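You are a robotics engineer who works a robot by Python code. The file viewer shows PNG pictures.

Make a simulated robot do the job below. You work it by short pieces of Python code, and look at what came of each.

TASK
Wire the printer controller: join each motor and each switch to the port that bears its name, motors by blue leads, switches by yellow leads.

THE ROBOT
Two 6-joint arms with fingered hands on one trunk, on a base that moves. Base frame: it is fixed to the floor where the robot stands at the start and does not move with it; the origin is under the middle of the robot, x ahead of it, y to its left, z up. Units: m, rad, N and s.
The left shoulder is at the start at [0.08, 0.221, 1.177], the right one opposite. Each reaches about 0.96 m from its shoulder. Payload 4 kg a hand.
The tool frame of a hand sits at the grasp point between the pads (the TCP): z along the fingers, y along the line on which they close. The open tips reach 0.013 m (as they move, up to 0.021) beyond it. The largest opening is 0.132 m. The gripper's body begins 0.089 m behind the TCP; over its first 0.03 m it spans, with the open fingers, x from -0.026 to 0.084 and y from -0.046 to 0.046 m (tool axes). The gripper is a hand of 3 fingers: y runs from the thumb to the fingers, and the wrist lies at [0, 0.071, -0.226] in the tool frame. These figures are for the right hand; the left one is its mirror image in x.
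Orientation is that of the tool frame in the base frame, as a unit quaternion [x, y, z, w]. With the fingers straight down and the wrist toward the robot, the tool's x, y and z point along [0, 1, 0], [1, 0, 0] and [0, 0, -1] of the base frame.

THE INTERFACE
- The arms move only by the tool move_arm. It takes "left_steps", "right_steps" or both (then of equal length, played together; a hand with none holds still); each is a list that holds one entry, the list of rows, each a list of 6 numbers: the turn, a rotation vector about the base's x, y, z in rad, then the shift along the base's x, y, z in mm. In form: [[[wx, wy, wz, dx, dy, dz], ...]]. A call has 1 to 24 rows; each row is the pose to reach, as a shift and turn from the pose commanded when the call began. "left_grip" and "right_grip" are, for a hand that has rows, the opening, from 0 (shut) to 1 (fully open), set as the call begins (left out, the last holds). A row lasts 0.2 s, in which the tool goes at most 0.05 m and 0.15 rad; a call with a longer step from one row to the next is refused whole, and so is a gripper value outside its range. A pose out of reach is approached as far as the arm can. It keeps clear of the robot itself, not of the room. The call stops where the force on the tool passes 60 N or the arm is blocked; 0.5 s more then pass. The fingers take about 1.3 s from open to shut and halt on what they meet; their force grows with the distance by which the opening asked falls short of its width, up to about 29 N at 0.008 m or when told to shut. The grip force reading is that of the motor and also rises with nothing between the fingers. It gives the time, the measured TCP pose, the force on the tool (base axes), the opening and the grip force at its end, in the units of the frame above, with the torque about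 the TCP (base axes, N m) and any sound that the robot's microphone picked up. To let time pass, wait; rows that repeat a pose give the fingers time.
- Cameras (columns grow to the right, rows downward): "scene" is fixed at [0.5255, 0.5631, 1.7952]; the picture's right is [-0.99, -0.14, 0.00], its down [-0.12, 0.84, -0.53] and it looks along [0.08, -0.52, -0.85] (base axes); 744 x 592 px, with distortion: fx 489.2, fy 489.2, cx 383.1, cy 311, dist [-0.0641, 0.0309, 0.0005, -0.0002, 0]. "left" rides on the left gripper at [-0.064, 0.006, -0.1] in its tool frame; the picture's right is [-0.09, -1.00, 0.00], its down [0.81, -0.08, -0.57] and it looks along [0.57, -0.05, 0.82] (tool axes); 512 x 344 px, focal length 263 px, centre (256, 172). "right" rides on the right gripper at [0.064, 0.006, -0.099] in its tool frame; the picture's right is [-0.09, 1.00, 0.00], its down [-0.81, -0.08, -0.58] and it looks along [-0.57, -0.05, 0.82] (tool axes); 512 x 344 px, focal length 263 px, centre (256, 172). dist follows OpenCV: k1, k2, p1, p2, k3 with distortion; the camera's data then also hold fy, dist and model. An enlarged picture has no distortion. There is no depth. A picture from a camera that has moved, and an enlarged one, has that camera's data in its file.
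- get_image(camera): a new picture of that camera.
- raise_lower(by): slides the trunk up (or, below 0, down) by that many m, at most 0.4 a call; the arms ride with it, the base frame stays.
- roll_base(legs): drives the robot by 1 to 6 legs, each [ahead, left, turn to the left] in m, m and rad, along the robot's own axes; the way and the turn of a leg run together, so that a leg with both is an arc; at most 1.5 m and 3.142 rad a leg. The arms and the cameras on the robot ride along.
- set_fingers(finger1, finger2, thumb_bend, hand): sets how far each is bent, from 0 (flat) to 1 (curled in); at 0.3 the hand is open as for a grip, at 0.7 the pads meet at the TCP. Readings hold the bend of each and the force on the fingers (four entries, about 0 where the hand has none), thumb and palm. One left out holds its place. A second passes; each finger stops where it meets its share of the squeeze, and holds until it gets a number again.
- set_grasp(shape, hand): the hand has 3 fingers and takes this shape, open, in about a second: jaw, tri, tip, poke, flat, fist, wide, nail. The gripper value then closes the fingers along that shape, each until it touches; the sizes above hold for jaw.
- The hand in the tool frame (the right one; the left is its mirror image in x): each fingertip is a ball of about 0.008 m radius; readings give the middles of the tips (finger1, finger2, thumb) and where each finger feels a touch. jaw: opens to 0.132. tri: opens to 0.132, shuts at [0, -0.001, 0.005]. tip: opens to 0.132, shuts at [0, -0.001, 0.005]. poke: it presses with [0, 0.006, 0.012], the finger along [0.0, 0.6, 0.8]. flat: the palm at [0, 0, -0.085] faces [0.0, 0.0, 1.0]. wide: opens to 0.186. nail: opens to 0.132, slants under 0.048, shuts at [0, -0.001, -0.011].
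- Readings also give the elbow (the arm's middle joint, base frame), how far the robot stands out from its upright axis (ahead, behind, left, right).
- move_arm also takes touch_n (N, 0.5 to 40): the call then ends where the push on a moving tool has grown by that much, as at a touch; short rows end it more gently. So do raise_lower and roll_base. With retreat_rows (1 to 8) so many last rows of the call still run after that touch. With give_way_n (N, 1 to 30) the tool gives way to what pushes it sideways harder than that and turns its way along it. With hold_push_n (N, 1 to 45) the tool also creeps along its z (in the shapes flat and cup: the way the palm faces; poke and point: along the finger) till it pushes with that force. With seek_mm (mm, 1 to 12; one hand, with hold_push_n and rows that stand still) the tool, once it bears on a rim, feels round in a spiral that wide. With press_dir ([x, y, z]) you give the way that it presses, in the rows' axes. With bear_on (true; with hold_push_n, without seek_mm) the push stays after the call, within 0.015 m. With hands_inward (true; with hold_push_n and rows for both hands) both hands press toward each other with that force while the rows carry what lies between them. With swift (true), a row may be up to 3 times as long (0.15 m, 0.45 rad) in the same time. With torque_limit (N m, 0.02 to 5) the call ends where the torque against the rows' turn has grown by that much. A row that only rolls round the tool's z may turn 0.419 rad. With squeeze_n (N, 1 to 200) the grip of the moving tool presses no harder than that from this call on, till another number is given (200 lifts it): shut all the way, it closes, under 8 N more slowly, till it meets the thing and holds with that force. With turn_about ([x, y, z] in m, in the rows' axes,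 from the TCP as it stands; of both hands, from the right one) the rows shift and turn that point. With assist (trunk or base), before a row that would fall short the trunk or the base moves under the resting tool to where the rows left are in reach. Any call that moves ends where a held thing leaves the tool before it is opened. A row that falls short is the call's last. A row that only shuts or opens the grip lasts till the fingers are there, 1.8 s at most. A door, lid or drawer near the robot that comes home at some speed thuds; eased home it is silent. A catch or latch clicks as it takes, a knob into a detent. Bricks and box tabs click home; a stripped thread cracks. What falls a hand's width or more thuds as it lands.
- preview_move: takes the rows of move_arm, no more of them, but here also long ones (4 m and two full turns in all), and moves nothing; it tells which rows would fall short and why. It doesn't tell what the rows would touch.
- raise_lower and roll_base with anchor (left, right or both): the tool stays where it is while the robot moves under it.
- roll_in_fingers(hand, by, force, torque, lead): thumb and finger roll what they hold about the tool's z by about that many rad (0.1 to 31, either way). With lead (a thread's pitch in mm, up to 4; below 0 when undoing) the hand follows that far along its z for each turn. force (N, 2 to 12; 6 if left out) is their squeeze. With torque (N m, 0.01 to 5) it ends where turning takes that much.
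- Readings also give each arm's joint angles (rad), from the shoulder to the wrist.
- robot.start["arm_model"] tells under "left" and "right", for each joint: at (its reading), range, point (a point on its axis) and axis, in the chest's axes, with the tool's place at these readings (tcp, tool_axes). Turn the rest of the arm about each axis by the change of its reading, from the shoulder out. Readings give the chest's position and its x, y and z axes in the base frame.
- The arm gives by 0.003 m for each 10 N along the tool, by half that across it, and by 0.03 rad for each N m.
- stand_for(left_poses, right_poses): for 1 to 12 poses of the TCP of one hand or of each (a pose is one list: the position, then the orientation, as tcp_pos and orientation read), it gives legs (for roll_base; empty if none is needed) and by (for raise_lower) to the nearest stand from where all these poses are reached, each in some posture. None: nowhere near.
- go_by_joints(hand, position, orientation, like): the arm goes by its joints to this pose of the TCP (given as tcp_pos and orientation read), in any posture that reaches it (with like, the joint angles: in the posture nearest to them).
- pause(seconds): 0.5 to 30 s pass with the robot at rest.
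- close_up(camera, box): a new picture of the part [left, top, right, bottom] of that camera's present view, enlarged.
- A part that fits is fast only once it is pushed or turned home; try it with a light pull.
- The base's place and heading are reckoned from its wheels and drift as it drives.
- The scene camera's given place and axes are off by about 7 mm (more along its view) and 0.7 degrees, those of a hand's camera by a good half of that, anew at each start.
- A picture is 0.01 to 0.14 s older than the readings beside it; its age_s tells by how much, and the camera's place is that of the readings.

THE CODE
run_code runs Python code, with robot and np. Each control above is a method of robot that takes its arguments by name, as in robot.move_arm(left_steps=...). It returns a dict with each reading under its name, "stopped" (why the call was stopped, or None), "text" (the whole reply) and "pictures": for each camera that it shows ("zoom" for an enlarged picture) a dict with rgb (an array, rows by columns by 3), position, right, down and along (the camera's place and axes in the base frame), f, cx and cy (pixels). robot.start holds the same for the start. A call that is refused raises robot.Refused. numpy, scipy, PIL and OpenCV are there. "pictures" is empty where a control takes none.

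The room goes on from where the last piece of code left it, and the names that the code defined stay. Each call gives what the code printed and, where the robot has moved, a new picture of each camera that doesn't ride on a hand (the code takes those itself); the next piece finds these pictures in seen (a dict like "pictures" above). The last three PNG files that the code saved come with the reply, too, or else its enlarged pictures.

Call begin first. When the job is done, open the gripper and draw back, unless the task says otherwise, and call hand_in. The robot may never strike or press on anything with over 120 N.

Request:
begin()

```text
The code runs in /workdir/runs/start0.
time_s: 0.0
left_tcp_pos: [0.6882, 0.4426, 0.6459]
left_orientation: [0.685, 0.685, 0.224, 0.104]
left_wrist_force: [-0.2, 0.2, 0.0]
left_torque: [-0.03, -0.01, -0.01]
left_width: 0.1321
left_grip_force: 0.1
left_shape: jaw
left_bend: [0.3, 0.3, 0.3]
left_finger forces: [0.0, 0.1, 0.1, 0.1, 0.0, 0.1]
left_fingertips: [[-0.0121, 0.0741, 0.0047], [0.0118, 0.0742, 0.0046], [-0.0004, -0.0748, 0.0036]]
left_joint angles: [0.311, 0.632, 0.0, 0.995, -0.22, -1.796, -0.283]
left_elbow: [0.319, 0.2997, 0.8974]
right_tcp_pos: [0.273, -0.2024, 1.2217]
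right_orientation: [0.707, 0.707, -0.001, -0.001]
right_wrist_force: [0.6, 0.0, 0.4]
right_torque: [0.01, 0.02, 0.03]
right_width: 0.132
right_grip_force: 0.0
right_shape: jaw
right_bend: [0.3, 0.3, 0.3]
right_finger forces: [0.1, 0.1, 0.0, 0.1, 0.1, 0.0]
right_fingertips: [[0.0123, 0.0733, 0.0049], [-0.0112, 0.0739, 0.0054], [-0.0001, -0.0751, 0.0044]]
right_joint angles: [-0.068, 1.326, 0.0, 2.26, -0.049, 2.002, 0.031]
right_elbow: [0.4516, -0.1935, 1.124]
trunk travel left (down, up): [-0.43, 0.41]
robot x, y, heading: [0.004, 0.0048, 0.001]
stands out: [0.769, 0.29, 0.465, 0.296]
chest position: [0.0035, 0.0009, 1.177]
chest axes: [[1.0, 0.0, -0.0033], [0.0, 1.0, -0.0006], [0.0033, 0.0006, 1.0]]
at 0 s; pictures: scene
```

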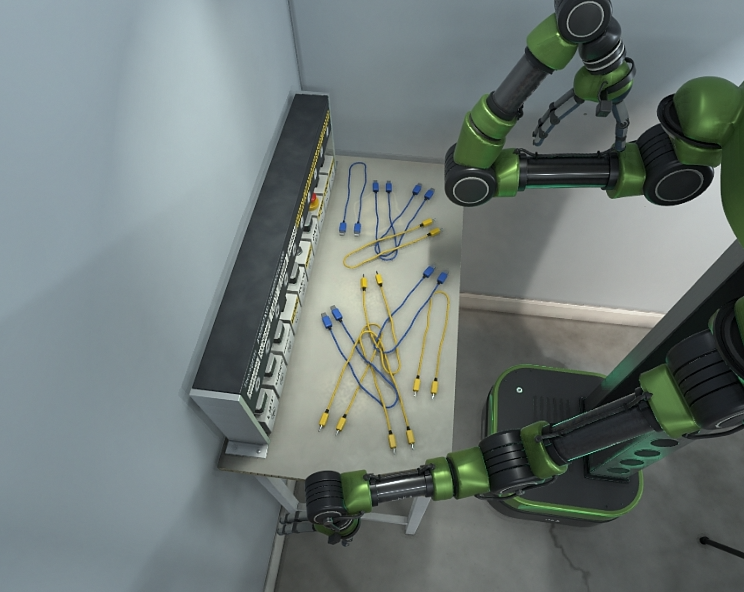

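```python
import json
print(robot.start.keys())
print(robot.start['arm_model'])
from PIL import Image
def save(p,name):
    Image.fromarray(p['rgb']).save(name)
r=robot.close_up(camera='scene',box=[190,80,480,310]); save(r['pictures']['zoom'],'a.png')
print({k:v for k,v in r['pictures']['zoom'].items() if k!='rgb'}, r['pictures']['zoom']['rgb'].shape)
r=robot.close_up(camera='scene',box=[190,250,480,480]); save(r['pictures']['zoom'],'b.png')
r=robot.get_image(camera='right'); save(r['pictures']['right'],'c.png')
print(r['text'])
```

```text
dict_keys(['stopped', 'text', 'time_s', 'left_tcp_pos', 'left_orientation', 'left_wrist_force', 'left_torque', 'left_width', 'left_grip_force', 'left_shape', 'left_bend', 'left_finger forces', 'left_fingertips', 'left_joint angles', 'left_elbow', 'right_tcp_pos', 'right_orientation', 'right_wrist_force', 'right_torque', 'right_width', 'right_grip_force', 'right_shape', 'right_bend', 'right_finger forces', 'right_fingertips', 'right_joint angles', 'right_elbow', 'trunk travel left (down, up)', 'robot x, y, heading', 'stands out', 'chest position', 'chest axes', 'pictures', 'arm_model'])
{'left': {'at': [0.31032, 0.63251, 0.0, 0.99519, -0.22044, -1.79629, -0.28292], 'range': [[-1.8675, 1.8675], [-1.15192, 2.16421], [0.0, 0.0], [0.03491, 2.56563], [-2.86234, 2.86234], [-2.00713, 2.00713], [-3.00197, 3.00197]], 'point': [[0.0758, 0.2201, 0.1041], [0.0762, 0.2201, 0.0005], [0.1398, 0.2405, -0.09], [0.3173, 0.2974, -0.2786], [0.4235, 0.3314, -0.3099], [0.6446, 0.4023, -0.296], [0.629, 0.4129, -0.3634]], 'axis': [[-0.0033, -0.0006, 1.0], [0.3054, -0.9522, 0.0004], [0.0, 0.0, 0.0], [0.3054, -0.9522, 0.0004], [-0.9505, -0.3049, -0.0601], [0.3106, -0.9253, -0.2178], [0.223, -0.1518, 0.9629]], 'slides': [False, False, False, False, False, False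, False], 'tcp': [0.6844, 0.4423, -0.5255], 'tool_axes': [[-0.0402, 0.9855, 0.1647], [0.8895, -0.0398, 0.4553], [0.4552, 0.1648, -0.875]]}, 'right': {'at': [-0.06807, 1.32628, 0.0, 2.26003, -0.048, 2.00172, 0.03211], 'range': [[-1.8675, 1.8675], [-1.15192, 2.16421], [0.0, 0.0], [0.03491, 2.56563], [-2.86234, 2.86234], [-2.00713, 2.00713], [-3.00197, 3.00197]], 'point': [[0.0758, -0.2216, 0.1039], [0.0762, -0.2215, 0.0003], [0.1851, -0.2141, -0.0266], [0.4485, -0.1961, -0.0525], [0.4353, -0.197, 0.0626], [0.3348, -0.204, 0.2722], [0.2901, -0.2039, 0.2183]], 'axis': [[0.0033, 0.0006, -1.0], [0.0681, -0.9977, -0.0004], [0.0, 0.0, 0.0], [0.0681, -0.9977, -0.0004], [-0.4321, -0.0298, 0.9013], [0.0249, -0.9995, -0.0212], [-0.6386, 0.0004, -0.7695]], 'slides': [False, False, False, False, False, False, False], 'tcp': [0.2653, -0.2038, 0.0462], 'tool_axes': [[-0.0001, 1.0, 0.0006], [1.0, 0.0001, 0.0054], [0.0054, 0.0006, -1.0]]}}
{'position': array([0.5255, 0.5631, 1.7952]), 'right': array([-0.9897, -0.1428,  0.    ]), 'down': array([-0.1214,  0.8414, -0.5266]), 'along': array([ 0.0752, -0.5212, -0.8501]), 'f': 1227.9, 'cx': 495.8, 'cy': 592.4, 'age_s': 0.047} (590, 744, 3)
taken
at 0 s; pictures: a.png, b.png, c.png
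```

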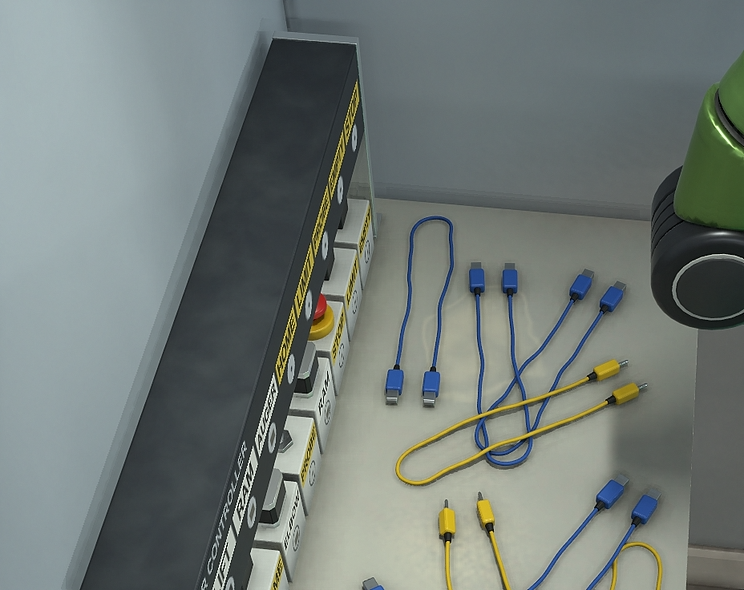

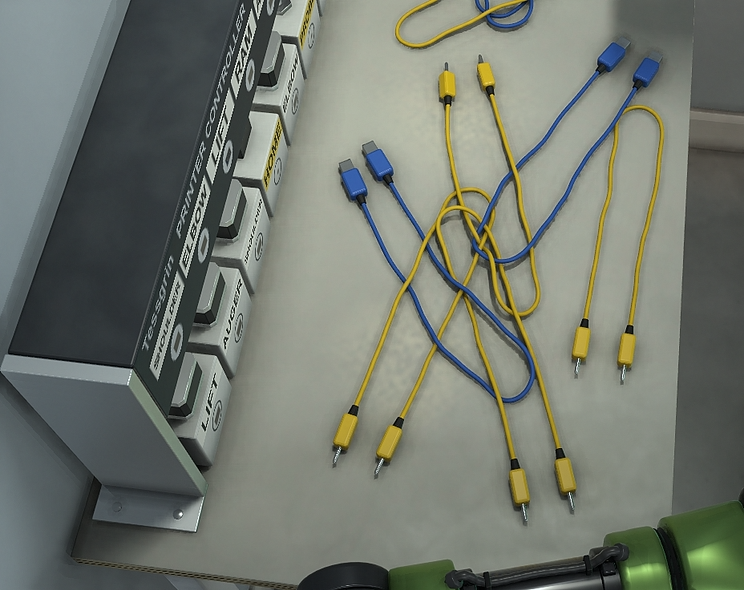

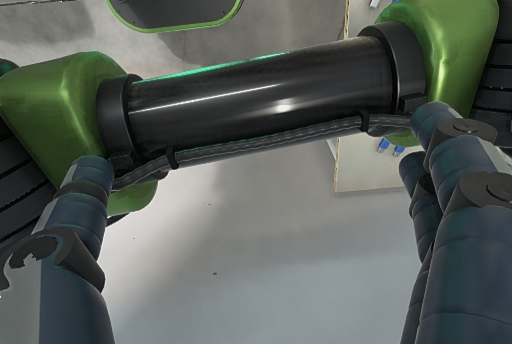

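```python
r=robot.close_up(camera='scene',box=[215,310,340,450]); save(r['pictures']['zoom'],'a.png')
r=robot.close_up(camera='scene',box=[245,200,370,340]); save(r['pictures']['zoom'],'b.png')
r=robot.close_up(camera='scene',box=[270,100,395,240]); save(r['pictures']['zoom'],'c.png')
```

```text
at 0 s; pictures: a.png, b.png, c.png
```

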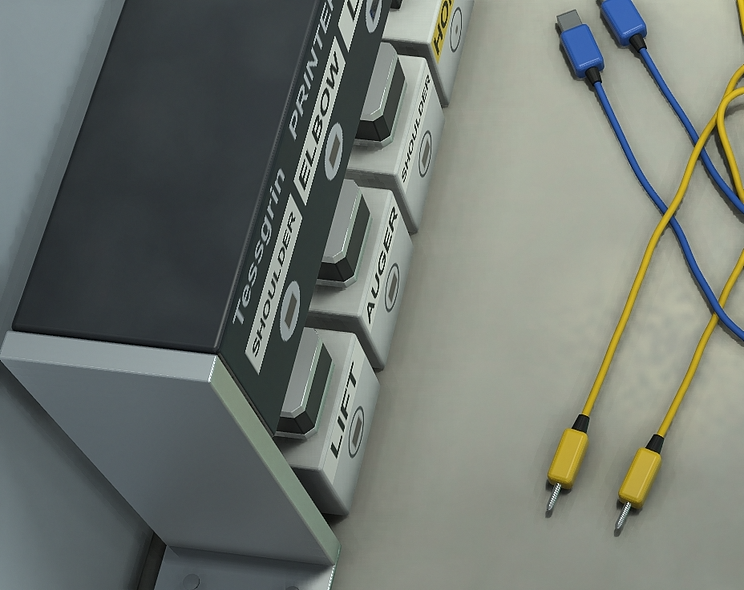

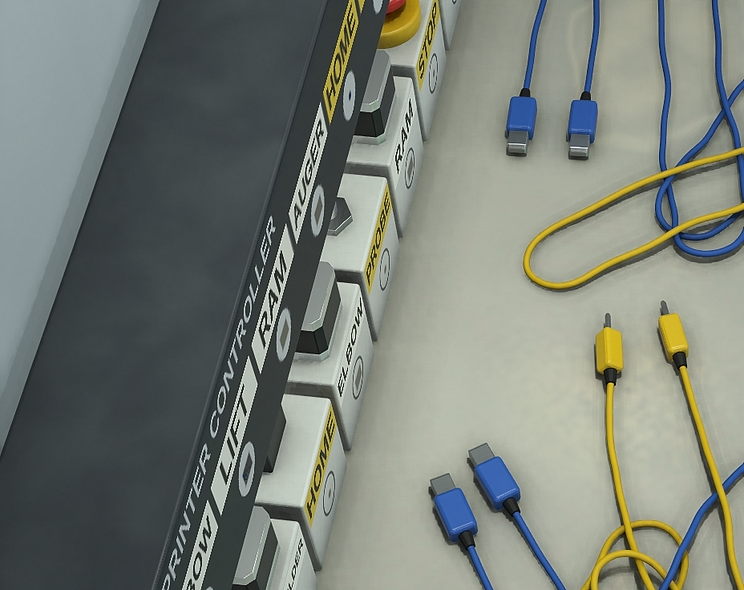

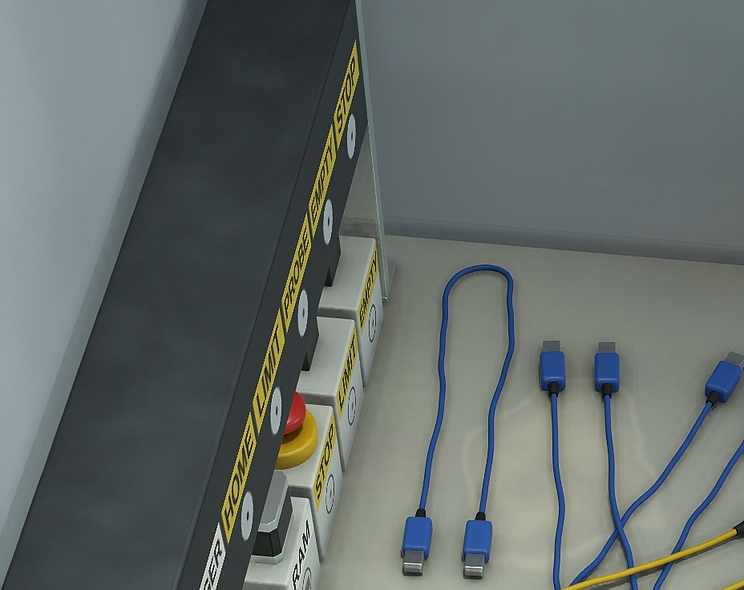

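```python
import time, cv2
from scipy.spatial.transform import Rotation as Rot
from scipy.optimize import least_squares
np.set_printoptions(precision=4,suppress=True,linewidth=160)
S=dict(robot.start)
AM=robot.start['arm_model']
def upd(r):
    for k,v in r.items():
        if k not in('pictures',): S[k]=v
    return r
def fk_chest(h,q,pts=False):
    m=AM[h]; R=np.eye(3); t=np.zeros(3); P=[]
    for i in range(7):
        p=np.array(m['point'][i]); P.append(R@p+t)
        a=np.array(m['axis'][i])
        if np.linalg.norm(a)<.5: continue
        a=a/np.linalg.norm(a)
        Ri=Rot.from_rotvec(a*(q[i]-m['at'][i])).as_matrix()
        t=R@(p-Ri@p)+t; R=R@Ri
    T=np.array(m['tool_axes']).T
    out=(R@np.array(m['tcp'])+t, R@T)
    return out+(np.array(P),) if pts else out
def chest(): return np.array(S['chest position']), np.array(S['chest axes']).T
def fk(h,q,c=None):
    cp,cR=chest() if c is None else c
    p,R,P=fk_chest(h,q,True)
    return cR@p+cp, cR@R, P@cR.T+cp
def pose(h): return np.array(S[h+'_tcp_pos']), Rot.from_quat(S[h+'_orientation']).as_matrix()
for h in('left','right'):
    p,R,P=fk(h,S[h+'_joint angles']); print(p,pose(h)[0]); print(P)
print(S['right_orientation'],S['right_tcp_pos'])
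sc=robot.start['pictures']['scene']; print({k:v for k,v in sc.items() if k!='rgb'})
def ray(pic,u,v):
    if 'dist' in pic:
        K=np.array([[pic['f'],0,pic['cx']],[0,pic.get('fy',pic['f']),pic['cy']],[0,0,1]])
        x,y=cv2.undistortPoints(np.array([[[u,v]]],float),K,np.array(pic['dist'],float))[0,0]
    else: x,y=(u-pic['cx'])/pic['f'],(v-pic['cy'])/pic['f']
    d=np.array(pic['right'])*x+np.array(pic['down'])*y+np.array(pic['along'])
    return np.array(pic['position']),d/np.linalg.norm(d)
def hit(pic,u,v,ax,val):
    o,d=ray(pic,u,v); return o+d*(val-o[ax])/d[ax]
for uv in [(464,165),(336,155),(220,467),(450,480),(342,228),(393,440),(270,440)]:
    print(uv,[hit(sc,*uv,2,z) for z in (0.7,0.8,0.9)])
print('floor wall',hit(sc,520,318,2,0),hit(sc,640,330,2,0),hit(sc,283,540,2,0))
r=robot.get_image(camera='left'); save(r['pictures']['left'],'a.png');print({k:v for k,v in r['pictures']['left'].items() if k!='rgb'})
```

```text
[0.6858 0.4431 0.6486] [0.6882 0.4426 0.6459]
[[0.0796 0.2211 1.2807]
 [0.0797 0.221  1.1771]
 [0.1429 0.2414 1.0864]
 [0.3197 0.2983 0.897 ]
 [0.4257 0.3323 0.8653]
 [0.6469 0.4034 0.8783]
 [0.631  0.4139 0.8109]]
[ 0.269  -0.2026  1.2224] [ 0.273  -0.2024  1.2217]
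[[ 0.0796 -0.2206  1.2808]
 [ 0.0797 -0.2206  1.1772]
 [ 0.1885 -0.2132  1.1499]
 [ 0.4518 -0.1953  1.123 ]
 [ 0.439  -0.1961  1.2382]
 [ 0.3393 -0.2029  1.4481]
 [ 0.2944 -0.2028  1.3944]]
[0.707, 0.707, -0.001, -0.001] [0.273, -0.2024, 1.2217]
{'position': array([0.5255, 0.5631, 1.7952]), 'right': array([-0.9897, -0.1428,  0.    ]), 'down': array([-0.1214,  0.8414, -0.5266]), 'along': array([ 0.0752, -0.5212, -0.8501]), 'f': 489.2, 'cx': 383.1, 'cy': 311.0, 'fy': 489.2, 'dist': array([-0.0641,  0.0309,  0.0005, -0.0002,  0.    ]), 'model': 'radial', 'age_s': 0.047}
(464, 165) [array([ 0.4412, -0.7005,  0.7   ]), array([ 0.4489, -0.5851,  0.8   ]), array([ 0.4566, -0.4697,  0.9   ])]
(336, 155) [array([ 0.8635, -0.6876,  0.7   ]), array([ 0.8326, -0.5734,  0.8   ]), array([ 0.8018, -0.4592,  0.9   ])]
(220, 467) [array([0.9227, 0.3467, 0.7   ]), array([0.8865, 0.3665, 0.8   ]), array([0.8502, 0.3862, 0.9   ])]
(450, 480) [array([0.4158, 0.3004, 0.7   ]), array([0.4258, 0.3244, 0.8   ]), array([0.4358, 0.3484, 0.9   ])]
(342, 228) [array([ 0.7835, -0.3762,  0.7   ]), array([ 0.76  , -0.2905,  0.8   ]), array([ 0.7364, -0.2047,  0.9   ])]
(393, 440) [array([0.5509, 0.2296, 0.7   ]), array([0.5486, 0.26  , 0.8   ]), array([0.5462, 0.2905, 0.9   ])]
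(270, 440) [array([0.828 , 0.2704, 0.7   ]), array([0.8004, 0.2972, 0.8   ]), array([0.7727, 0.3239, 0.9   ])]
floor wall [ 0.0966 -0.5867  0.    ] [-0.4183 -0.6003  0.    ] [0.8894 0.4129 0.    ]
{'position': array([0.6516, 0.3635, 0.7257]), 'right': array([-0.8846, -0.0522, -0.4634]), 'down': array([-0.3583,  0.712 ,  0.6039]), 'along': array([ 0.2984,  0.7002, -0.6486]), 'f': 263.0, 'cx': 256.0, 'cy': 172.0, 'age_s': 0.035}
at 0 s; pictures: a.png
```

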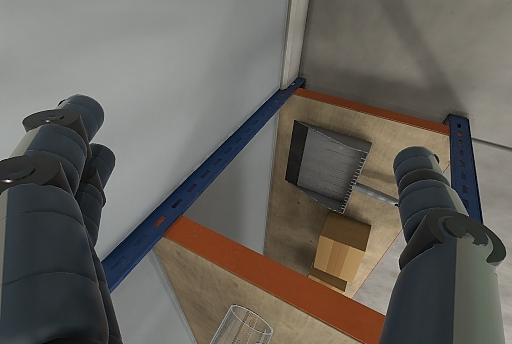

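```python
def brief(r,h=None):
    for hh in ([h] if h else ['left','right']):
        print(hh,'p',S[hh+'_tcp_pos'],'F',S[hh+'_wrist_force'],'T',S[hh+'_torque'],'w',S[hh+'_width'],'g',S[hh+'_grip_force'],'ff',S[hh+'_finger forces'],'q',S[hh+'_joint angles'])
    if r.get('stopped'): print('STOPPED:',r['stopped'])
    ex=[l for l in r['text'].split('\n') if not any(l.startswith(k) for k in ('left_','right_','time_s','trunk travel','robot x','stands out','chest '))]
    if ex: print('  txt:',' | '.join(ex))
def mkrows(p0,R0,p1,R1,step=0.04,astep=0.12,n=None):
    w=Rot.from_matrix(R1@R0.T).as_rotvec(); d=np.array(p1)-p0
    if n is None: n=max(1,int(np.ceil(np.linalg.norm(d)/step)),int(np.ceil(np.linalg.norm(w)/astep)))
    return [list(w*k/n)+list(d*1000*k/n) for k in range(1,n+1)]
def mv(h,rows,grip=None,**kw):
    a={h+'_steps':[[[float(x) for x in r] for r in rows]]}
    if grip is not None: a[h+'_grip']=float(grip)
    return upd(robot.move_arm(**a,**kw))
def goto(h,p1=None,R1=None,step=0.04,astep=0.12,grip=None,quiet=False,**kw):
    p0,R0=pose(h)
    if p1 is None:p1=p0
    if R1 is None:R1=R0
    p1=np.array(p1,float)
    rows=mkrows(p0,R0,p1,R1,step,astep)
    n=len(rows); k=0
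    while k<n:
        m=min(24,n-k); r=mv(h,rows[:m],grip,**kw); k+=m
        if r.get('stopped'): break
    if not quiet or r.get('stopped'): brief(r,h)
    return r
def shift(h,d,**kw):
    return goto(h,pose(h)[0]+np.array(d,float),None,**kw)
r=shift('left',[0,0.05,0])
r=upd(robot.raise_lower(by=0.35)); brief(r); print(r['text'])
```

```text
left p [0.6875, 0.494, 0.6472] F [-0.3, 0.1, -0.2] T [0.01, 0.02, 0.02] w 0.1321 g 0.1 ff [0.1, 0.1, 0.0, 0.2, 0.0, 0.1] q [0.389, 0.696, 0.0, 0.887, -0.23, -1.737, -0.353]
  txt: left joints allow a turn about the tool's z of: [2.618, -3.491]
left p [0.6882, 0.4949, 0.9967] F [0.5, -0.1, 1.0] T [-0.01, 0.0, 0.02] w 0.1321 g 0.1 ff [0.0, 0.1, 0.0, 0.0, 0.0, 0.1] q [0.389, 0.695, 0.0, 0.888, -0.23, -1.737, -0.353]
right p [0.2744, -0.2017, 1.572] F [0.3, 0.1, -1.3] T [-0.04, 0.0, 0.04] w 0.132 g 0.0 ff [0.0, 0.0, 0.0, 0.0, 0.0, 0.0] q [-0.068, 1.323, 0.0, 2.264, -0.047, 2.0, 0.033]
time_s: 6.8
left_tcp_pos: [0.6882, 0.4949, 0.9967]
left_orientation: [0.686, 0.685, 0.223, 0.104]
left_wrist_force: [0.5, -0.1, 1.0]
left_torque: [-0.01, 0.0, 0.02]
left_width: 0.1321
left_grip_force: 0.1
left_shape: jaw
left_bend: [0.3, 0.3, 0.3]
left_finger forces: [0.0, 0.1, 0.0, 0.0, 0.0, 0.1]
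left_fingertips: [[-0.0121, 0.0741, 0.0047], [0.0118, 0.0742, 0.0046], [-0.0004, -0.0748, 0.0036]]
left_joint angles: [0.389, 0.695, 0.0, 0.888, -0.23, -1.737, -0.353]
left_elbow: [0.329, 0.3225, 1.2647]
right_tcp_pos: [0.2744, -0.2017, 1.572]
right_orientation: [0.707, 0.707, -0.001, 0.0]
right_wrist_force: [0.3, 0.1, -1.3]
right_torque: [-0.04, 0.0, 0.04]
right_width: 0.132
right_grip_force: 0.0
right_shape: jaw
right_bend: [0.3, 0.3, 0.3]
right_finger forces: [0.0, 0.0, 0.0, 0.0, 0.0, 0.0]
right_fingertips: [[0.0123, 0.0733, 0.0049], [-0.0112, 0.0739, 0.0054], [-0.0001, -0.0751, 0.0044]]
right_joint angles: [-0.068, 1.323, 0.0, 2.264, -0.047, 2.0, 0.033]
right_elbow: [0.4515, -0.1939, 1.472]
trunk travel left (down, up): [-0.78, 0.06]
robot x, y, heading: [0.004, 0.0048, 0.001]
stands out: [0.768, 0.29, 0.518, 0.296]
chest position: [0.0055, 0.0022, 1.5282]
chest axes: [[1.0, 0.0, -0.0034], [0.0, 1.0, -0.0007], [0.0034, 0.0007, 1.0]]
at 7 s; pictures: scene
```

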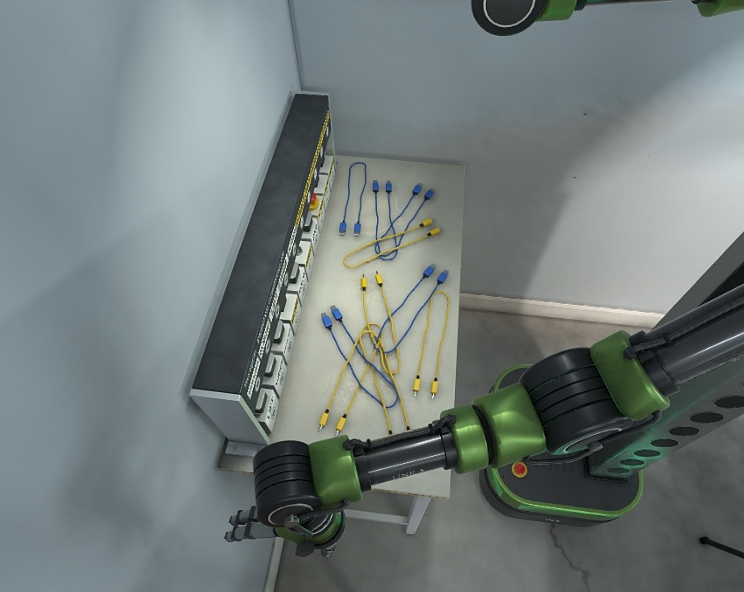

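```python
Z=np.array([0,0,1.])
def Rg(h,yaw,tilt,cam='back',roll=0):
    y_,a=np.radians(yaw),np.radians(tilt)
    d=np.array([np.cos(y_),np.sin(y_),0]); z=d*np.sin(a)-Z*np.cos(a); f=d*np.cos(a)+Z*np.sin(a)
    c=-f if cam=='back' else f
    x=c if h=='right' else -c
    R=np.array([x,np.cross(z,x),z]).T
    return Rot.from_rotvec(d*np.radians(roll)).as_matrix()@R
IDX=[0,1,3,4,5,6]
def ik(h,p,R,q0=None,c=None):
    m=AM[h]; lo=np.array(m['range'])[IDX,0]; hi=np.array(m['range'])[IDX,1]
    if q0 is None:q0=S[h+'_joint angles']
    c=chest() if c is None else c
    def full(x): q=np.zeros(7); q[IDX]=x; return q
    def f(x):
        pp,RR,_=fk(h,full(x),c); return np.r_[pp-p,0.3*Rot.from_matrix(RR@R.T).as_rotvec()]
    x0=np.clip(np.array(q0)[IDX],lo+1e-3,hi-1e-3)
    s=least_squares(f,x0,bounds=(lo,hi),max_nfev=40)
    return full(s.x),np.linalg.norm(s.fun)
def ikall(h,p,R,c=None):
    out=[]
    for q5,q6 in ((0,-1.2),(0,1.2),(2,1.2),(-2,1.2),(2,-1.2),(-2,-1.2)):
      for q7 in(-1.6,1.6):
        q,e=ik(h,p,R,[0,0.6,0,1.0,q5,q6,q7],c)
        if e<2e-3 and not any(np.abs(q-o).max()<.05 for o in out): out.append(q)
    return out
t=time.time()
for cz in (1.53,1.35):
  c=(np.array([0,0,cz]),np.eye(3))
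  for cam,tilt in(('back',0),('back',30),('front',45)):
    for p in([0.76,-0.3,0.83],[0.76,0.0,0.83],[0.55,-0.2,0.81]):
        print(cz,cam,tilt,p,[ (q.round(2),fk('right',q,c)[2][3].round(2)) for q in ikall('right',np.array(p),Rg('right',0,tilt,cam),c)])
print(time.time()-t)
```

```text
1.53 back 0 [0.76, -0.3, 0.83] []
1.53 back 0 [0.76, 0.0, 0.83] []
1.53 back 0 [0.55, -0.2, 0.81] [(array([-0.19,  0.39,  0.  ,  0.79, -0.7 , -1.4 , -1.18]), array([ 0.25, -0.19,  1.2 ])), (array([-0.19,  0.39,  0.  ,  0.79,  2.45,  1.4 ,  1.96]), array([ 0.25, -0.19,  1.2 ]))]
1.53 back 30 [0.76, -0.3, 0.83] []
1.53 back 30 [0.76, 0.0, 0.83] []
1.53 back 30 [0.55, -0.2, 0.81] [(array([-0.25,  0.07,  0.  ,  1.15, -0.92, -1.13, -0.75]), array([ 0.14, -0.21,  1.16])), (array([-0.25,  0.07,  0.  ,  1.15,  2.22,  1.13,  2.39]), array([ 0.14, -0.21,  1.16]))]
1.53 front 45 [0.76, -0.3, 0.83] []
1.53 front 45 [0.76, 0.0, 0.83] []
1.53 front 45 [0.55, -0.2, 0.81] [(array([ 0.16, -0.03,  0.  ,  1.14,  1.18, -0.89,  0.42]), array([ 0.1 , -0.23,  1.15])), (array([ 0.16, -0.03,  0.  ,  1.14, -1.96,  0.89, -2.72]), array([ 0.1 , -0.23,  1.15]))]
1.35 back 0 [0.76, -0.3, 0.83] []
1.35 back 0 [0.76, 0.0, 0.83] []
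1.35 back 0 [0.55, -0.2, 0.81] [(array([-0.19,  0.28,  0.  ,  1.5 , -0.72, -1.86, -1.56]), array([ 0.21, -0.19,  1.  ])), (array([-0.19,  0.28,  0.  ,  1.5 ,  2.42,  1.86,  1.58]), array([ 0.21, -0.19,  1.  ]))]
1.35 back 30 [0.76, -0.3, 0.83] [(array([ 0.01,  0.55,  0.  ,  1.06, -0.76, -1.2 , -1.26]), array([ 0.3 , -0.22,  1.05])), (array([0.01, 0.55, 0.  , 1.06, 2.39, 1.2 , 1.89]), array([ 0.3 , -0.22,  1.05]))]
1.35 back 30 [0.76, 0.0, 0.83] [(array([-0.47,  0.93,  0.  ,  0.36, -0.87, -1.34, -0.67]), array([ 0.36, -0.07,  1.16])), (array([-0.47,  1.07,  0.  ,  0.06, -0.91, -1.24, -0.54]), array([ 0.39, -0.06,  1.2 ])), (array([-0.47,  0.93,  0.  ,  0.36,  2.27,  1.34,  2.48]), array([ 0.36, -0.07,  1.16]))]
1.35 back 30 [0.55, -0.2, 0.81] [(array([-0.25, -0.02,  0.  ,  1.79, -0.8 , -1.49, -1.18]), array([ 0.11, -0.21,  0.97])), (array([-0.25, -0.02,  0.  ,  1.79,  2.34,  1.5 ,  1.96]), array([ 0.11, -0.21,  0.97]))]
1.35 front 45 [0.76, -0.3, 0.83] [(array([ 0.28,  0.47,  0.  ,  1.08,  0.96, -1.21,  0.79]), array([ 0.27, -0.28,  1.03])), (array([ 0.28,  0.47,  0.  ,  1.08, -2.18,  1.21, -2.35]), array([ 0.27, -0.28,  1.03]))]
1.35 front 45 [0.76, 0.0, 0.83] [(array([-0.28,  0.47,  0.  ,  1.08,  0.72, -0.78,  1.23]), array([ 0.27, -0.17,  1.03])), (array([-0.28,  0.47,  0.  ,  1.08, -2.42,  0.78, -1.91]), array([ 0.27, -0.17,  1.03]))]
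1.35 front 45 [0.55, -0.2, 0.81] [(array([ 0.16, -0.17,  0.  ,  1.84,  0.89, -1.18,  0.97]), array([ 0.05, -0.22,  0.97])), (array([ 0.16, -0.17,  0.  ,  1.84, -2.25,  1.18, -2.17]), array([ 0.05, -0.22,  0.97]))]
15.349702835083008
at 7 s; pictures: none, as the robot has not moved
```

```python
def quat(R): return [float(x) for x in Rot.from_matrix(R).as_quat()]
def gbj(h,p,R,like=None):
    a=dict(hand=h,position=[float(x) for x in p],orientation=quat(R))
    if like is not None:a['like']=[float(x) for x in like]
    r=upd(robot.go_by_joints(**a)); brief(r,h); return r
p=np.array([0.52,-0.2,1.12]);R=Rg('right',0,15)
q,e=ik('right',p,R,[0,0.5,0,1.2,-.7,-1.4,-1.2]);print(q,e)
r=gbj('right',p,R,q)
def pic(cam,name=None,box=None):
    r=robot.get_image(camera=cam) if box is None else robot.close_up(camera=cam,box=[int(round(b)) for b in box])
    p=dict(r['pictures'][cam if box is None else 'zoom'])
    if cam!='scene': p['pose']=pose(cam); p['cam']=cam
    if name: save(p,name)
    return p
p=pic('right','a.png',[0,0,512,344]); print(p['rgb'].shape,p['f'],p['cx'],p['cy'])
```

```text
[-0.2325  0.1511  0.      2.0622 -0.8255 -1.9904 -1.6817] 9.246705511209094e-07
right p [0.5199, -0.2009, 1.1199] F [-1.5, -0.8, 0.1] T [0.01, -0.03, -0.02] w 0.132 g 0.0 ff [0.0, 0.0, 0.1, 0.0, 0.0, 0.0] q [-0.236, 0.148, 0.0, 2.072, -0.827, -1.993, -1.684]
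(344, 512, 3) 263.0 256.0 172.0
at 14 s; pictures: scene, a.png
```

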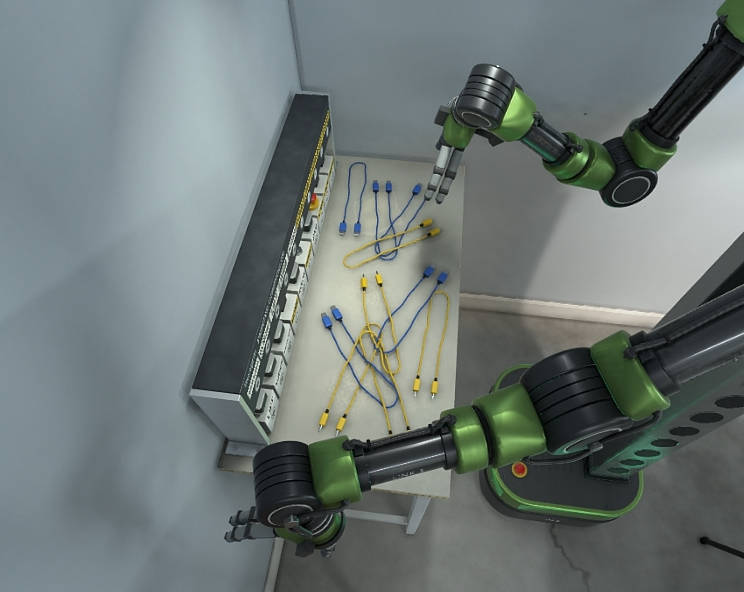

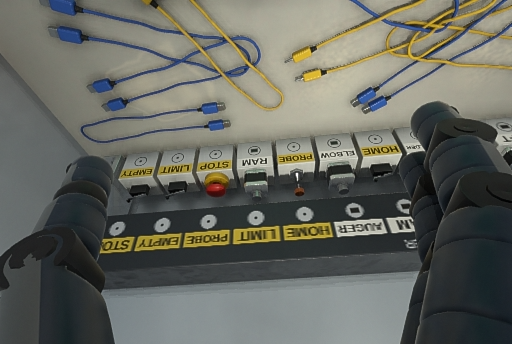

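```python
def hires(cam,k=3,box=None):
    W,H=(744,592) if cam=='scene' else (512,344)
    f0,cx0,cy0=(489.2,383.1,311.) if cam=='scene' else (263.,256.,172.)
    if box is None: box=[0,0,W,H]
    box=[int(max(0,box[0])),int(max(0,box[1])),int(min(W,box[2])),int(min(H,box[3]))]
    w,h=box[2]-box[0],box[3]-box[1]
    tw,th=int(W/k),int(H/k)
    nx,ny=int(np.ceil(w/(tw-2))),int(np.ceil(h/(th-2)))
    f=f0*k; cx=(cx0-box[0])*k; cy=(cy0-box[1])*k
    out=np.zeros((int(h*k),int(w*k),3),np.uint8)
    for j in range(ny):
        for i in range(nx):
            l=min(box[0]+i*(tw-2),W-tw); t=min(box[1]+j*(th-2),H-th)
            p=pic(cam,None,[l,t,l+tw,t+th])
            s=f/p['f']; M=np.array([[s,0,cx-s*p['cx']],[0,s,cy-s*p['cy']]])
            a=cv2.warpAffine(p['rgb'],M,(out.shape[1],out.shape[0]),flags=cv2.INTER_LINEAR,borderMode=cv2.BORDER_REPLICATE)
            m=cv2.warpAffine(np.ones(p['rgb'].shape[:2],np.uint8),M,(out.shape[1],out.shape[0]),flags=cv2.INTER_NEAREST)>0
            out[m]=a[m]
    p=dict(p); p.update(rgb=out,f=f,cx=cx,cy=cy); return p
def flip(p):
    q=dict(p); H,W=p['rgb'].shape[:2]
    q.update(rgb=np.ascontiguousarray(p['rgb'][::-1,::-1]),right=-np.array(p['right']),down=-np.array(p['down']),cx=W-1-p['cx'],cy=H-1-p['cy'],flipped=not p.get('flipped',False)); return q
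t=time.time()
P1=flip(hires('right',3)); save(P1,'a.png'); print(time.time()-t)
print({k:v for k,v in P1.items() if k!='rgb'})
for b in([0,0,100,67],[100,50,185,107],[100,50,186,107]):
    p=pic('right',None,b);print(p['rgb'].shape,p['f'],p['cx'],p['cy'])
```

```text
9.133228540420532
{'position': array([ 0.4312, -0.1943,  1.1998]), 'right': array([-0.0867, -0.9959, -0.0233]), 'down': array([-0.6379,  0.0735, -0.7666]), 'along': array([ 0.7652, -0.0515, -0.6417]), 'f': 789.0, 'cx': 767.0, 'cy': 515.0, 'age_s': 0.029, 'pose': (array([ 0.5199, -0.2009,  1.1199]), array([[-0.9656, -0.002 ,  0.2598],
       [-0.002 ,  1.    ,  0.0003],
       [-0.2598, -0.0003, -0.9657]])), 'cam': 'right', 'flipped': True}
(344, 512, 3) 1346.3 1310.7 880.6
(344, 512, 3) 1583.9 939.7 735.2
(344, 512, 3) 1565.5 928.7 728.7
at 14 s; pictures: a.png
```

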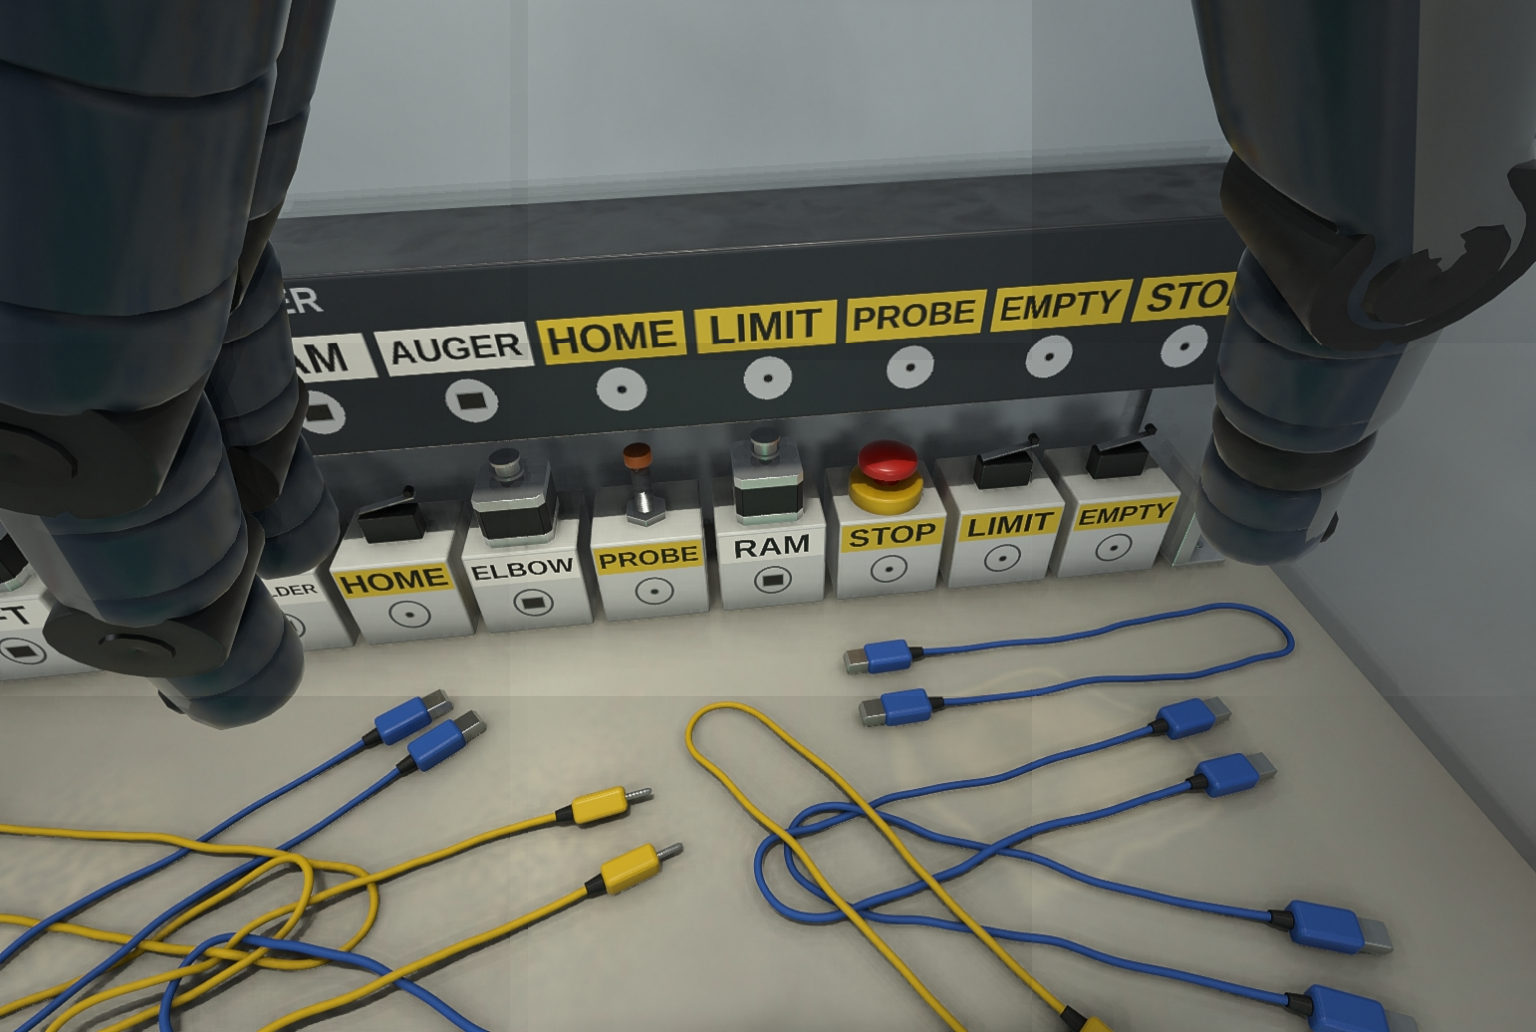

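```python
def pic(cam,name=None,box=None):
    r=robot.get_image(camera=cam) if box is None else robot.close_up(camera=cam,box=[int(round(b)) for b in box])
    p=dict(r['pictures'][cam if box is None else 'zoom'])
    p['cx']-=.5;p['cy']-=.5
    if cam!='scene': p['pose']=pose(cam); p['cam']=cam
    if name: save(p,name)
    return p
def hires(cam,k=3,box=None):
    W,H=(744,592) if cam=='scene' else (512,344)
    f0,cx0,cy0=(489.2,383.1,311.) if cam=='scene' else (263.,256.,172.)
    if box is None: box=[0,0,W,H]
    box=[int(max(0,box[0])),int(max(0,box[1])),int(min(W,box[2])),int(min(H,box[3]))]
    w,h=box[2]-box[0],box[3]-box[1]
    tw,th=int(W/k),int(H/k)
    nx,ny=int(np.ceil((w-2)/(tw-2))),int(np.ceil((h-2)/(th-2)))
    f=f0*k; cx=(cx0-box[0])*k-.5; cy=(cy0-box[1])*k-.5
    out=np.zeros((int(h*k),int(w*k),3),np.uint8)
    for j in range(ny):
        for i in range(nx):
            l=min(box[0]+i*(tw-2),W-tw); t=min(box[1]+j*(th-2),H-th)
            p=pic(cam,None,[l,t,l+tw,t+th])
            s=f/p['f']; M=np.array([[s,0,cx-s*p['cx']],[0,s,cy-s*p['cy']]])
            a=cv2.warpAffine(p['rgb'],M,(out.shape[1],out.shape[0]),flags=cv2.INTER_LINEAR,borderMode=cv2.BORDER_REPLICATE)
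            m=cv2.warpAffine(np.ones(p['rgb'].shape[:2],np.uint8),M,(out.shape[1],out.shape[0]),flags=cv2.INTER_NEAREST)>0
            out[m]=a[m]
    p=dict(p); p.update(rgb=out,f=f,cx=cx,cy=cy); return p
P1=flip(hires('right',3))
r=upd(robot.raise_lower(by=-0.1))
r=goto('right',[0.66,-0.24,0.93],Rg('right',0,25))
P2=flip(hires('right',3)); save(P2,'a.png')
```

```text
right p [0.6553, -0.239, 0.9282] F [-0.2, -0.3, -0.6] T [-0.03, 0.02, 0.03] w 0.132 g 0.1 ff [0.0, 0.0, 0.0, 0.0, 0.1, 0.0] q [-0.108, 0.284, 0.0, 1.562, -0.744, -1.517, -1.391]
  txt: right joints allow a turn about the tool's z of: [1.047, -1.396]
at 18 s; pictures: scene, a.png
```

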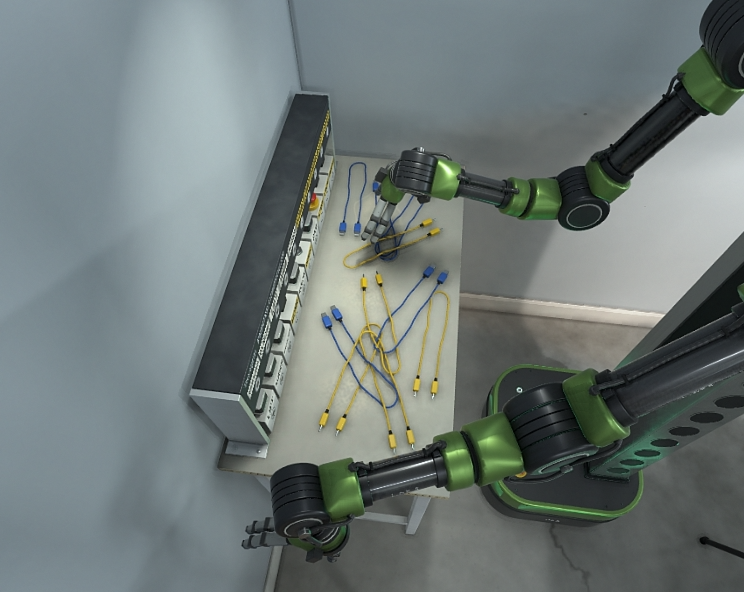

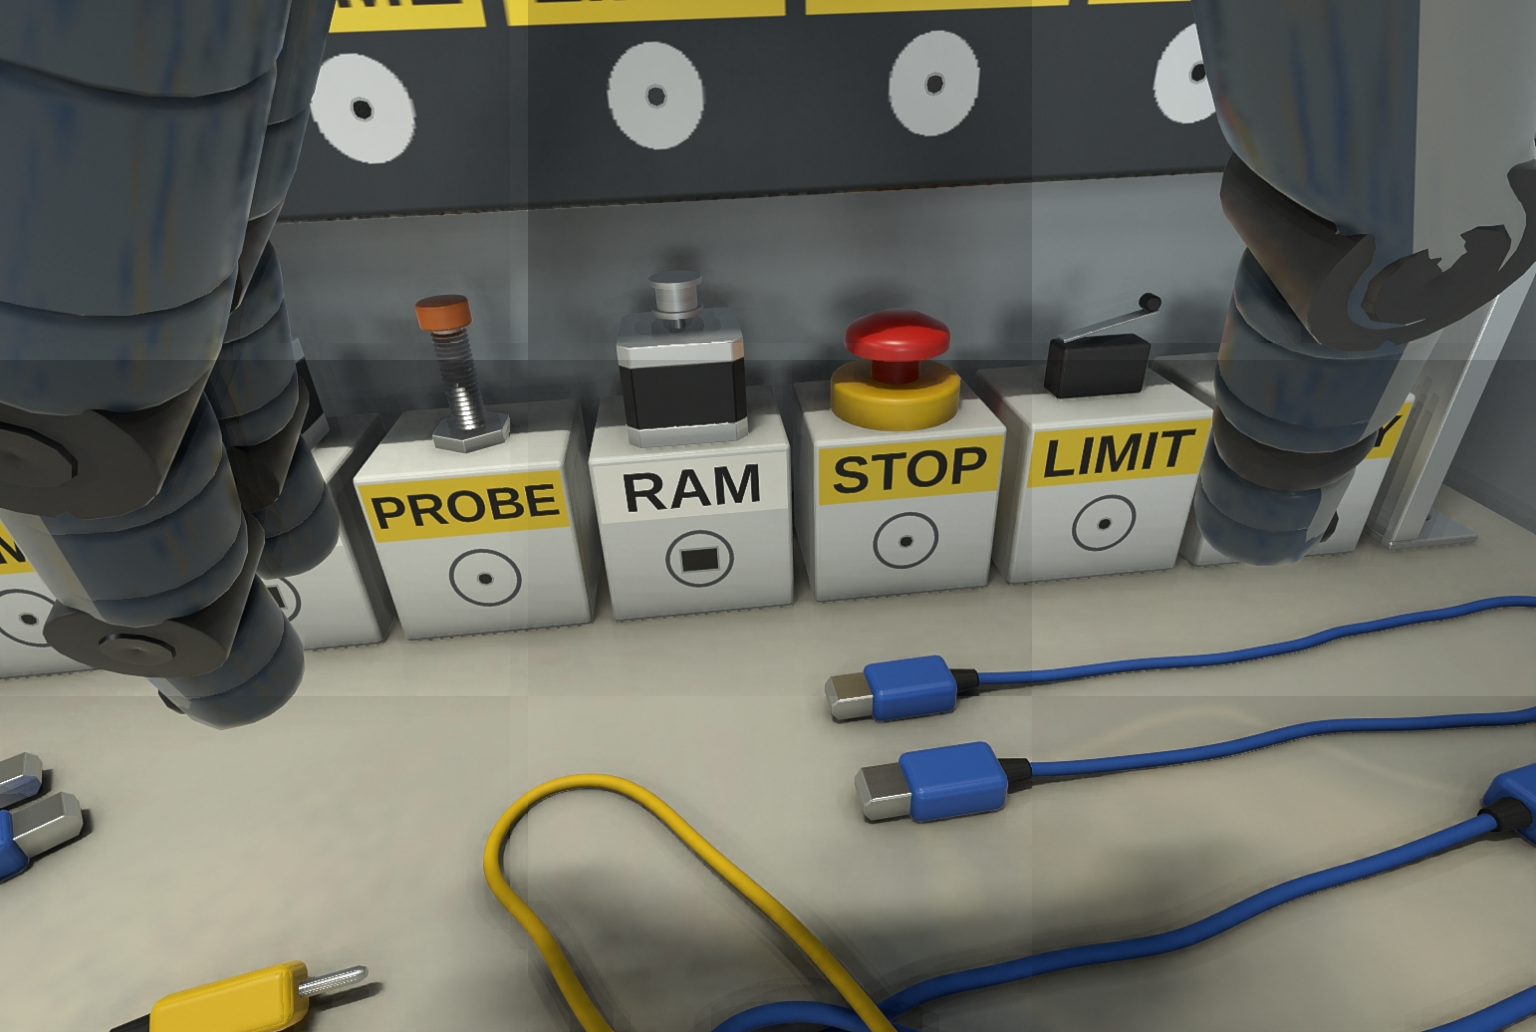

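```python
r=upd(robot.pause(seconds=0.5)); brief(r,'right')
def fbox(u0,v0,u1,v1,k=3): # box in flipped hires pixel -> native box
    return [512-u1/k,344-v1/k,512-u0/k,344-v0/k]
a=flip(pic('right',None,fbox(810,640,1065,830))); 
b=flip(pic('right',None,fbox(600,470,855,640)));
c=flip(pic('right',None,fbox(0,730,255,900)));
d=flip(pic('right',None,fbox(140,860,395,1030)));
def grid(ims,nc=2,s=1.5):
    ims=[cv2.resize(i,None,fx=s,fy=s,interpolation=cv2.INTER_CUBIC) for i in ims]
    H=max(i.shape[0] for i in ims);W=max(i.shape[1] for i in ims)
    nr=int(np.ceil(len(ims)/nc)); o=np.zeros((H*nr,W*nc,3),np.uint8)
    for k,i in enumerate(ims): o[(k//nc)*H:(k//nc)*H+i.shape[0],(k%nc)*W:(k%nc)*W+i.shape[1]]=i
    return o
Image.fromarray(grid([x['rgb'] for x in(a,b,c,d)])).save('a.png')
print(a['position'],P2['position'])
```

```text
right p [0.6555, -0.2389, 0.9279] F [0.8, -0.3, 0.5] T [0.01, -0.02, 0.01] w 0.132 g 0.0 ff [0.0, 0.0, 0.1, 0.0, 0.0, 0.0] q [-0.11, 0.284, 0.0, 1.562, -0.744, -1.517, -1.391]
[ 0.5567 -0.2334  0.9913] [ 0.5565 -0.2336  0.9916]
at 18 s; pictures: scene, a.png
```

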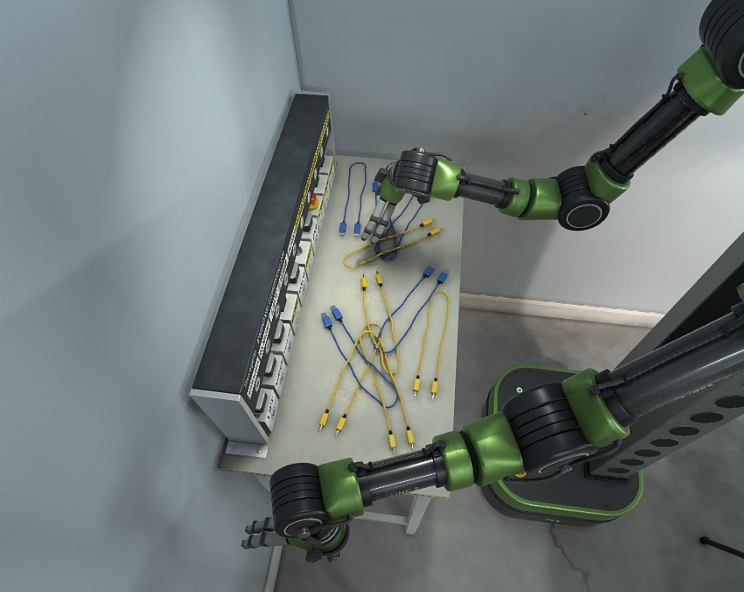

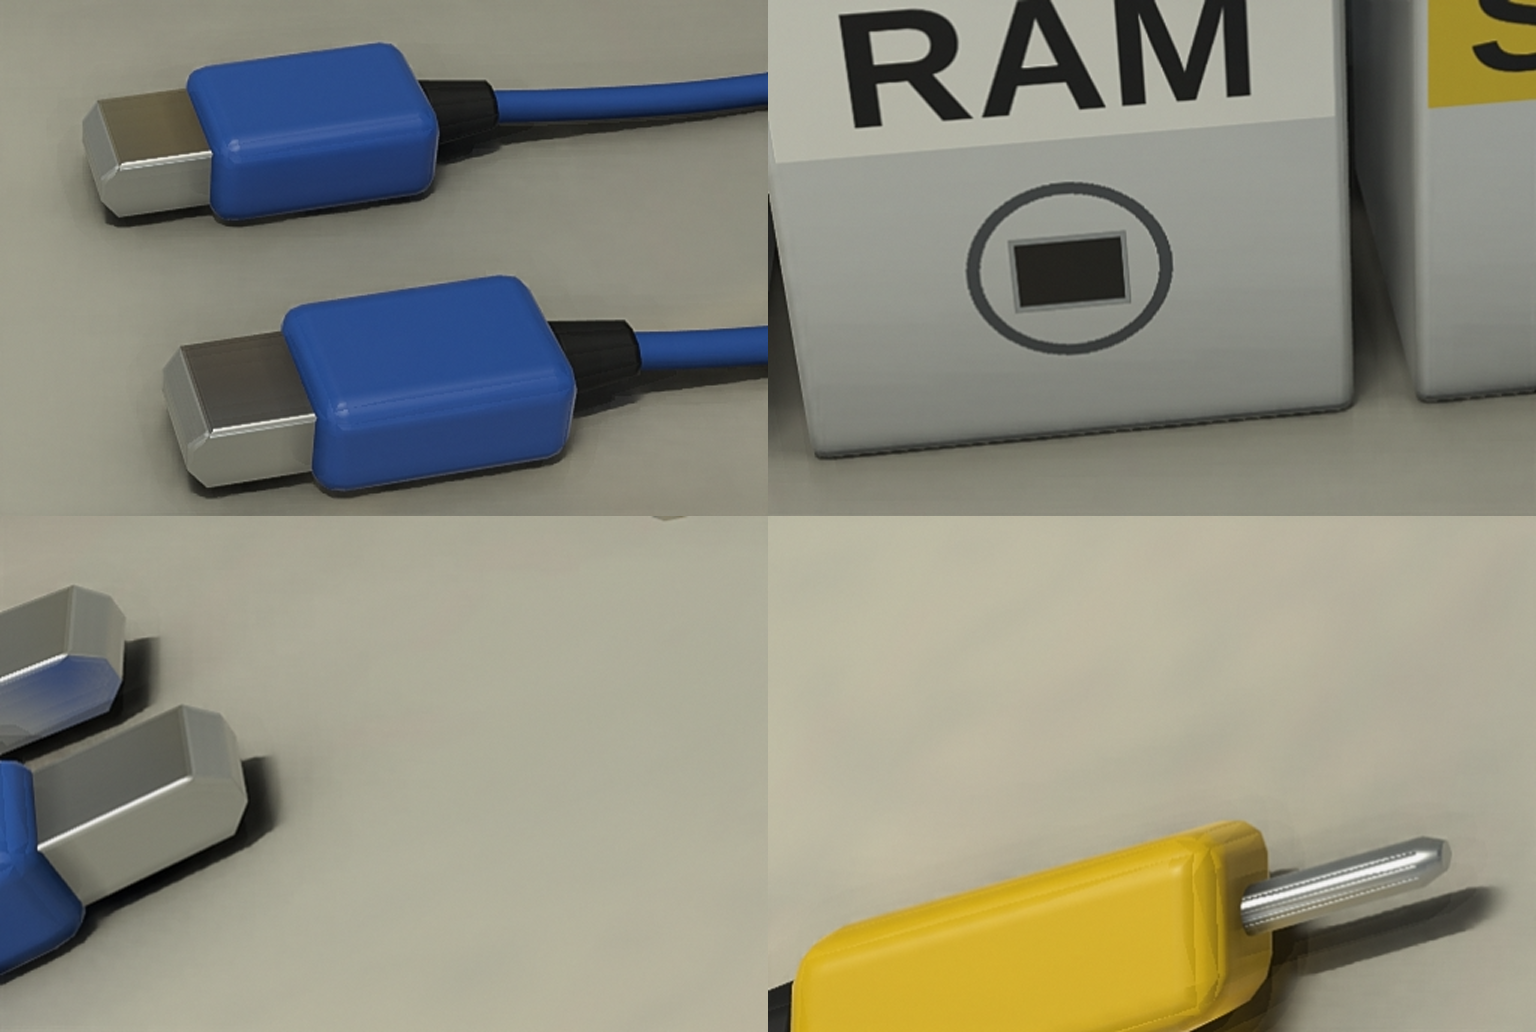

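```python
def tri(obs):
    A=np.zeros((3,3));b=np.zeros(3);rs=[]
    for p,u,v in obs:
        o,d=ray(p,u,v);M=np.eye(3)-np.outer(d,d);A+=M;b+=M@o;rs.append((o,M))
    X=np.linalg.solve(A,b); return X,[round(np.linalg.norm(M@(X-o))*1000,2) for o,M in rs]
def proj(p,X):
    X=np.array(X,float);d=X-np.array(p['position']);z=d@np.array(p['along'])
    x=d@np.array(p['right'])/z;y=d@np.array(p['down'])/z
    if 'dist' in p:
        k=p['dist'];r2=x*x+y*y;s=1+k[0]*r2+k[1]*r2*r2;x,y=x*s+2*k[2]*x*y+k[3]*(r2+2*x*x),y*s+k[2]*(r2+2*y*y)+2*k[3]*x*y
    return np.stack([p['cx']+p['f']*x,p['cy']+p['f']*y],-1)
for n,a,b in[('uHOME',(621,389),(362,109)),('uLIMIT',(767,378),(656,96)),('uPROBE',(910,367),(935,83)),('uEMPTY',(1049,356),(1199,72)),('lPROBE',(654,591),(485,578)),('lRAM',(773,580),(699,559)),('lSTOP',(888,569),(905,541)),('lLIMIT',(1002,558),(1104,523)),('ramcorner',(722,609),(613,620)),('ramcornerR',(824,598),(793,603))]:
    print(n,tri([(P1,*a),(P2,*b)]))
```

```text
uHOME (array([ 0.8041, -0.1434,  0.983 ]), [np.float64(0.51), np.float64(0.51)])
uLIMIT (array([ 0.8056, -0.2222,  0.9829]), [np.float64(0.75), np.float64(0.75)])
uPROBE (array([ 0.8067, -0.301 ,  0.9831]), [np.float64(0.77), np.float64(0.77)])
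uEMPTY (array([ 0.8088, -0.3796,  0.9829]), [np.float64(0.76), np.float64(0.76)])
lPROBE (array([ 0.8058, -0.1429,  0.8281]), [np.float64(0.28), np.float64(0.28)])
lRAM (array([ 0.8064, -0.2222,  0.8289]), [np.float64(0.3), np.float64(0.3)])
lSTOP (array([ 0.8074, -0.3005,  0.8296]), [np.float64(0.71), np.float64(0.71)])
lLIMIT (array([ 0.8073, -0.3783,  0.8312]), [np.float64(0.7), np.float64(0.7)])
ramcorner (array([ 0.8096, -0.1863,  0.8015]), [np.float64(0.0), np.float64(0.0)])
ramcornerR (array([ 0.8151, -0.2583,  0.7986]), [np.float64(0.11), np.float64(0.11)])
at 18 s; pictures: none, as the robot has not moved
```

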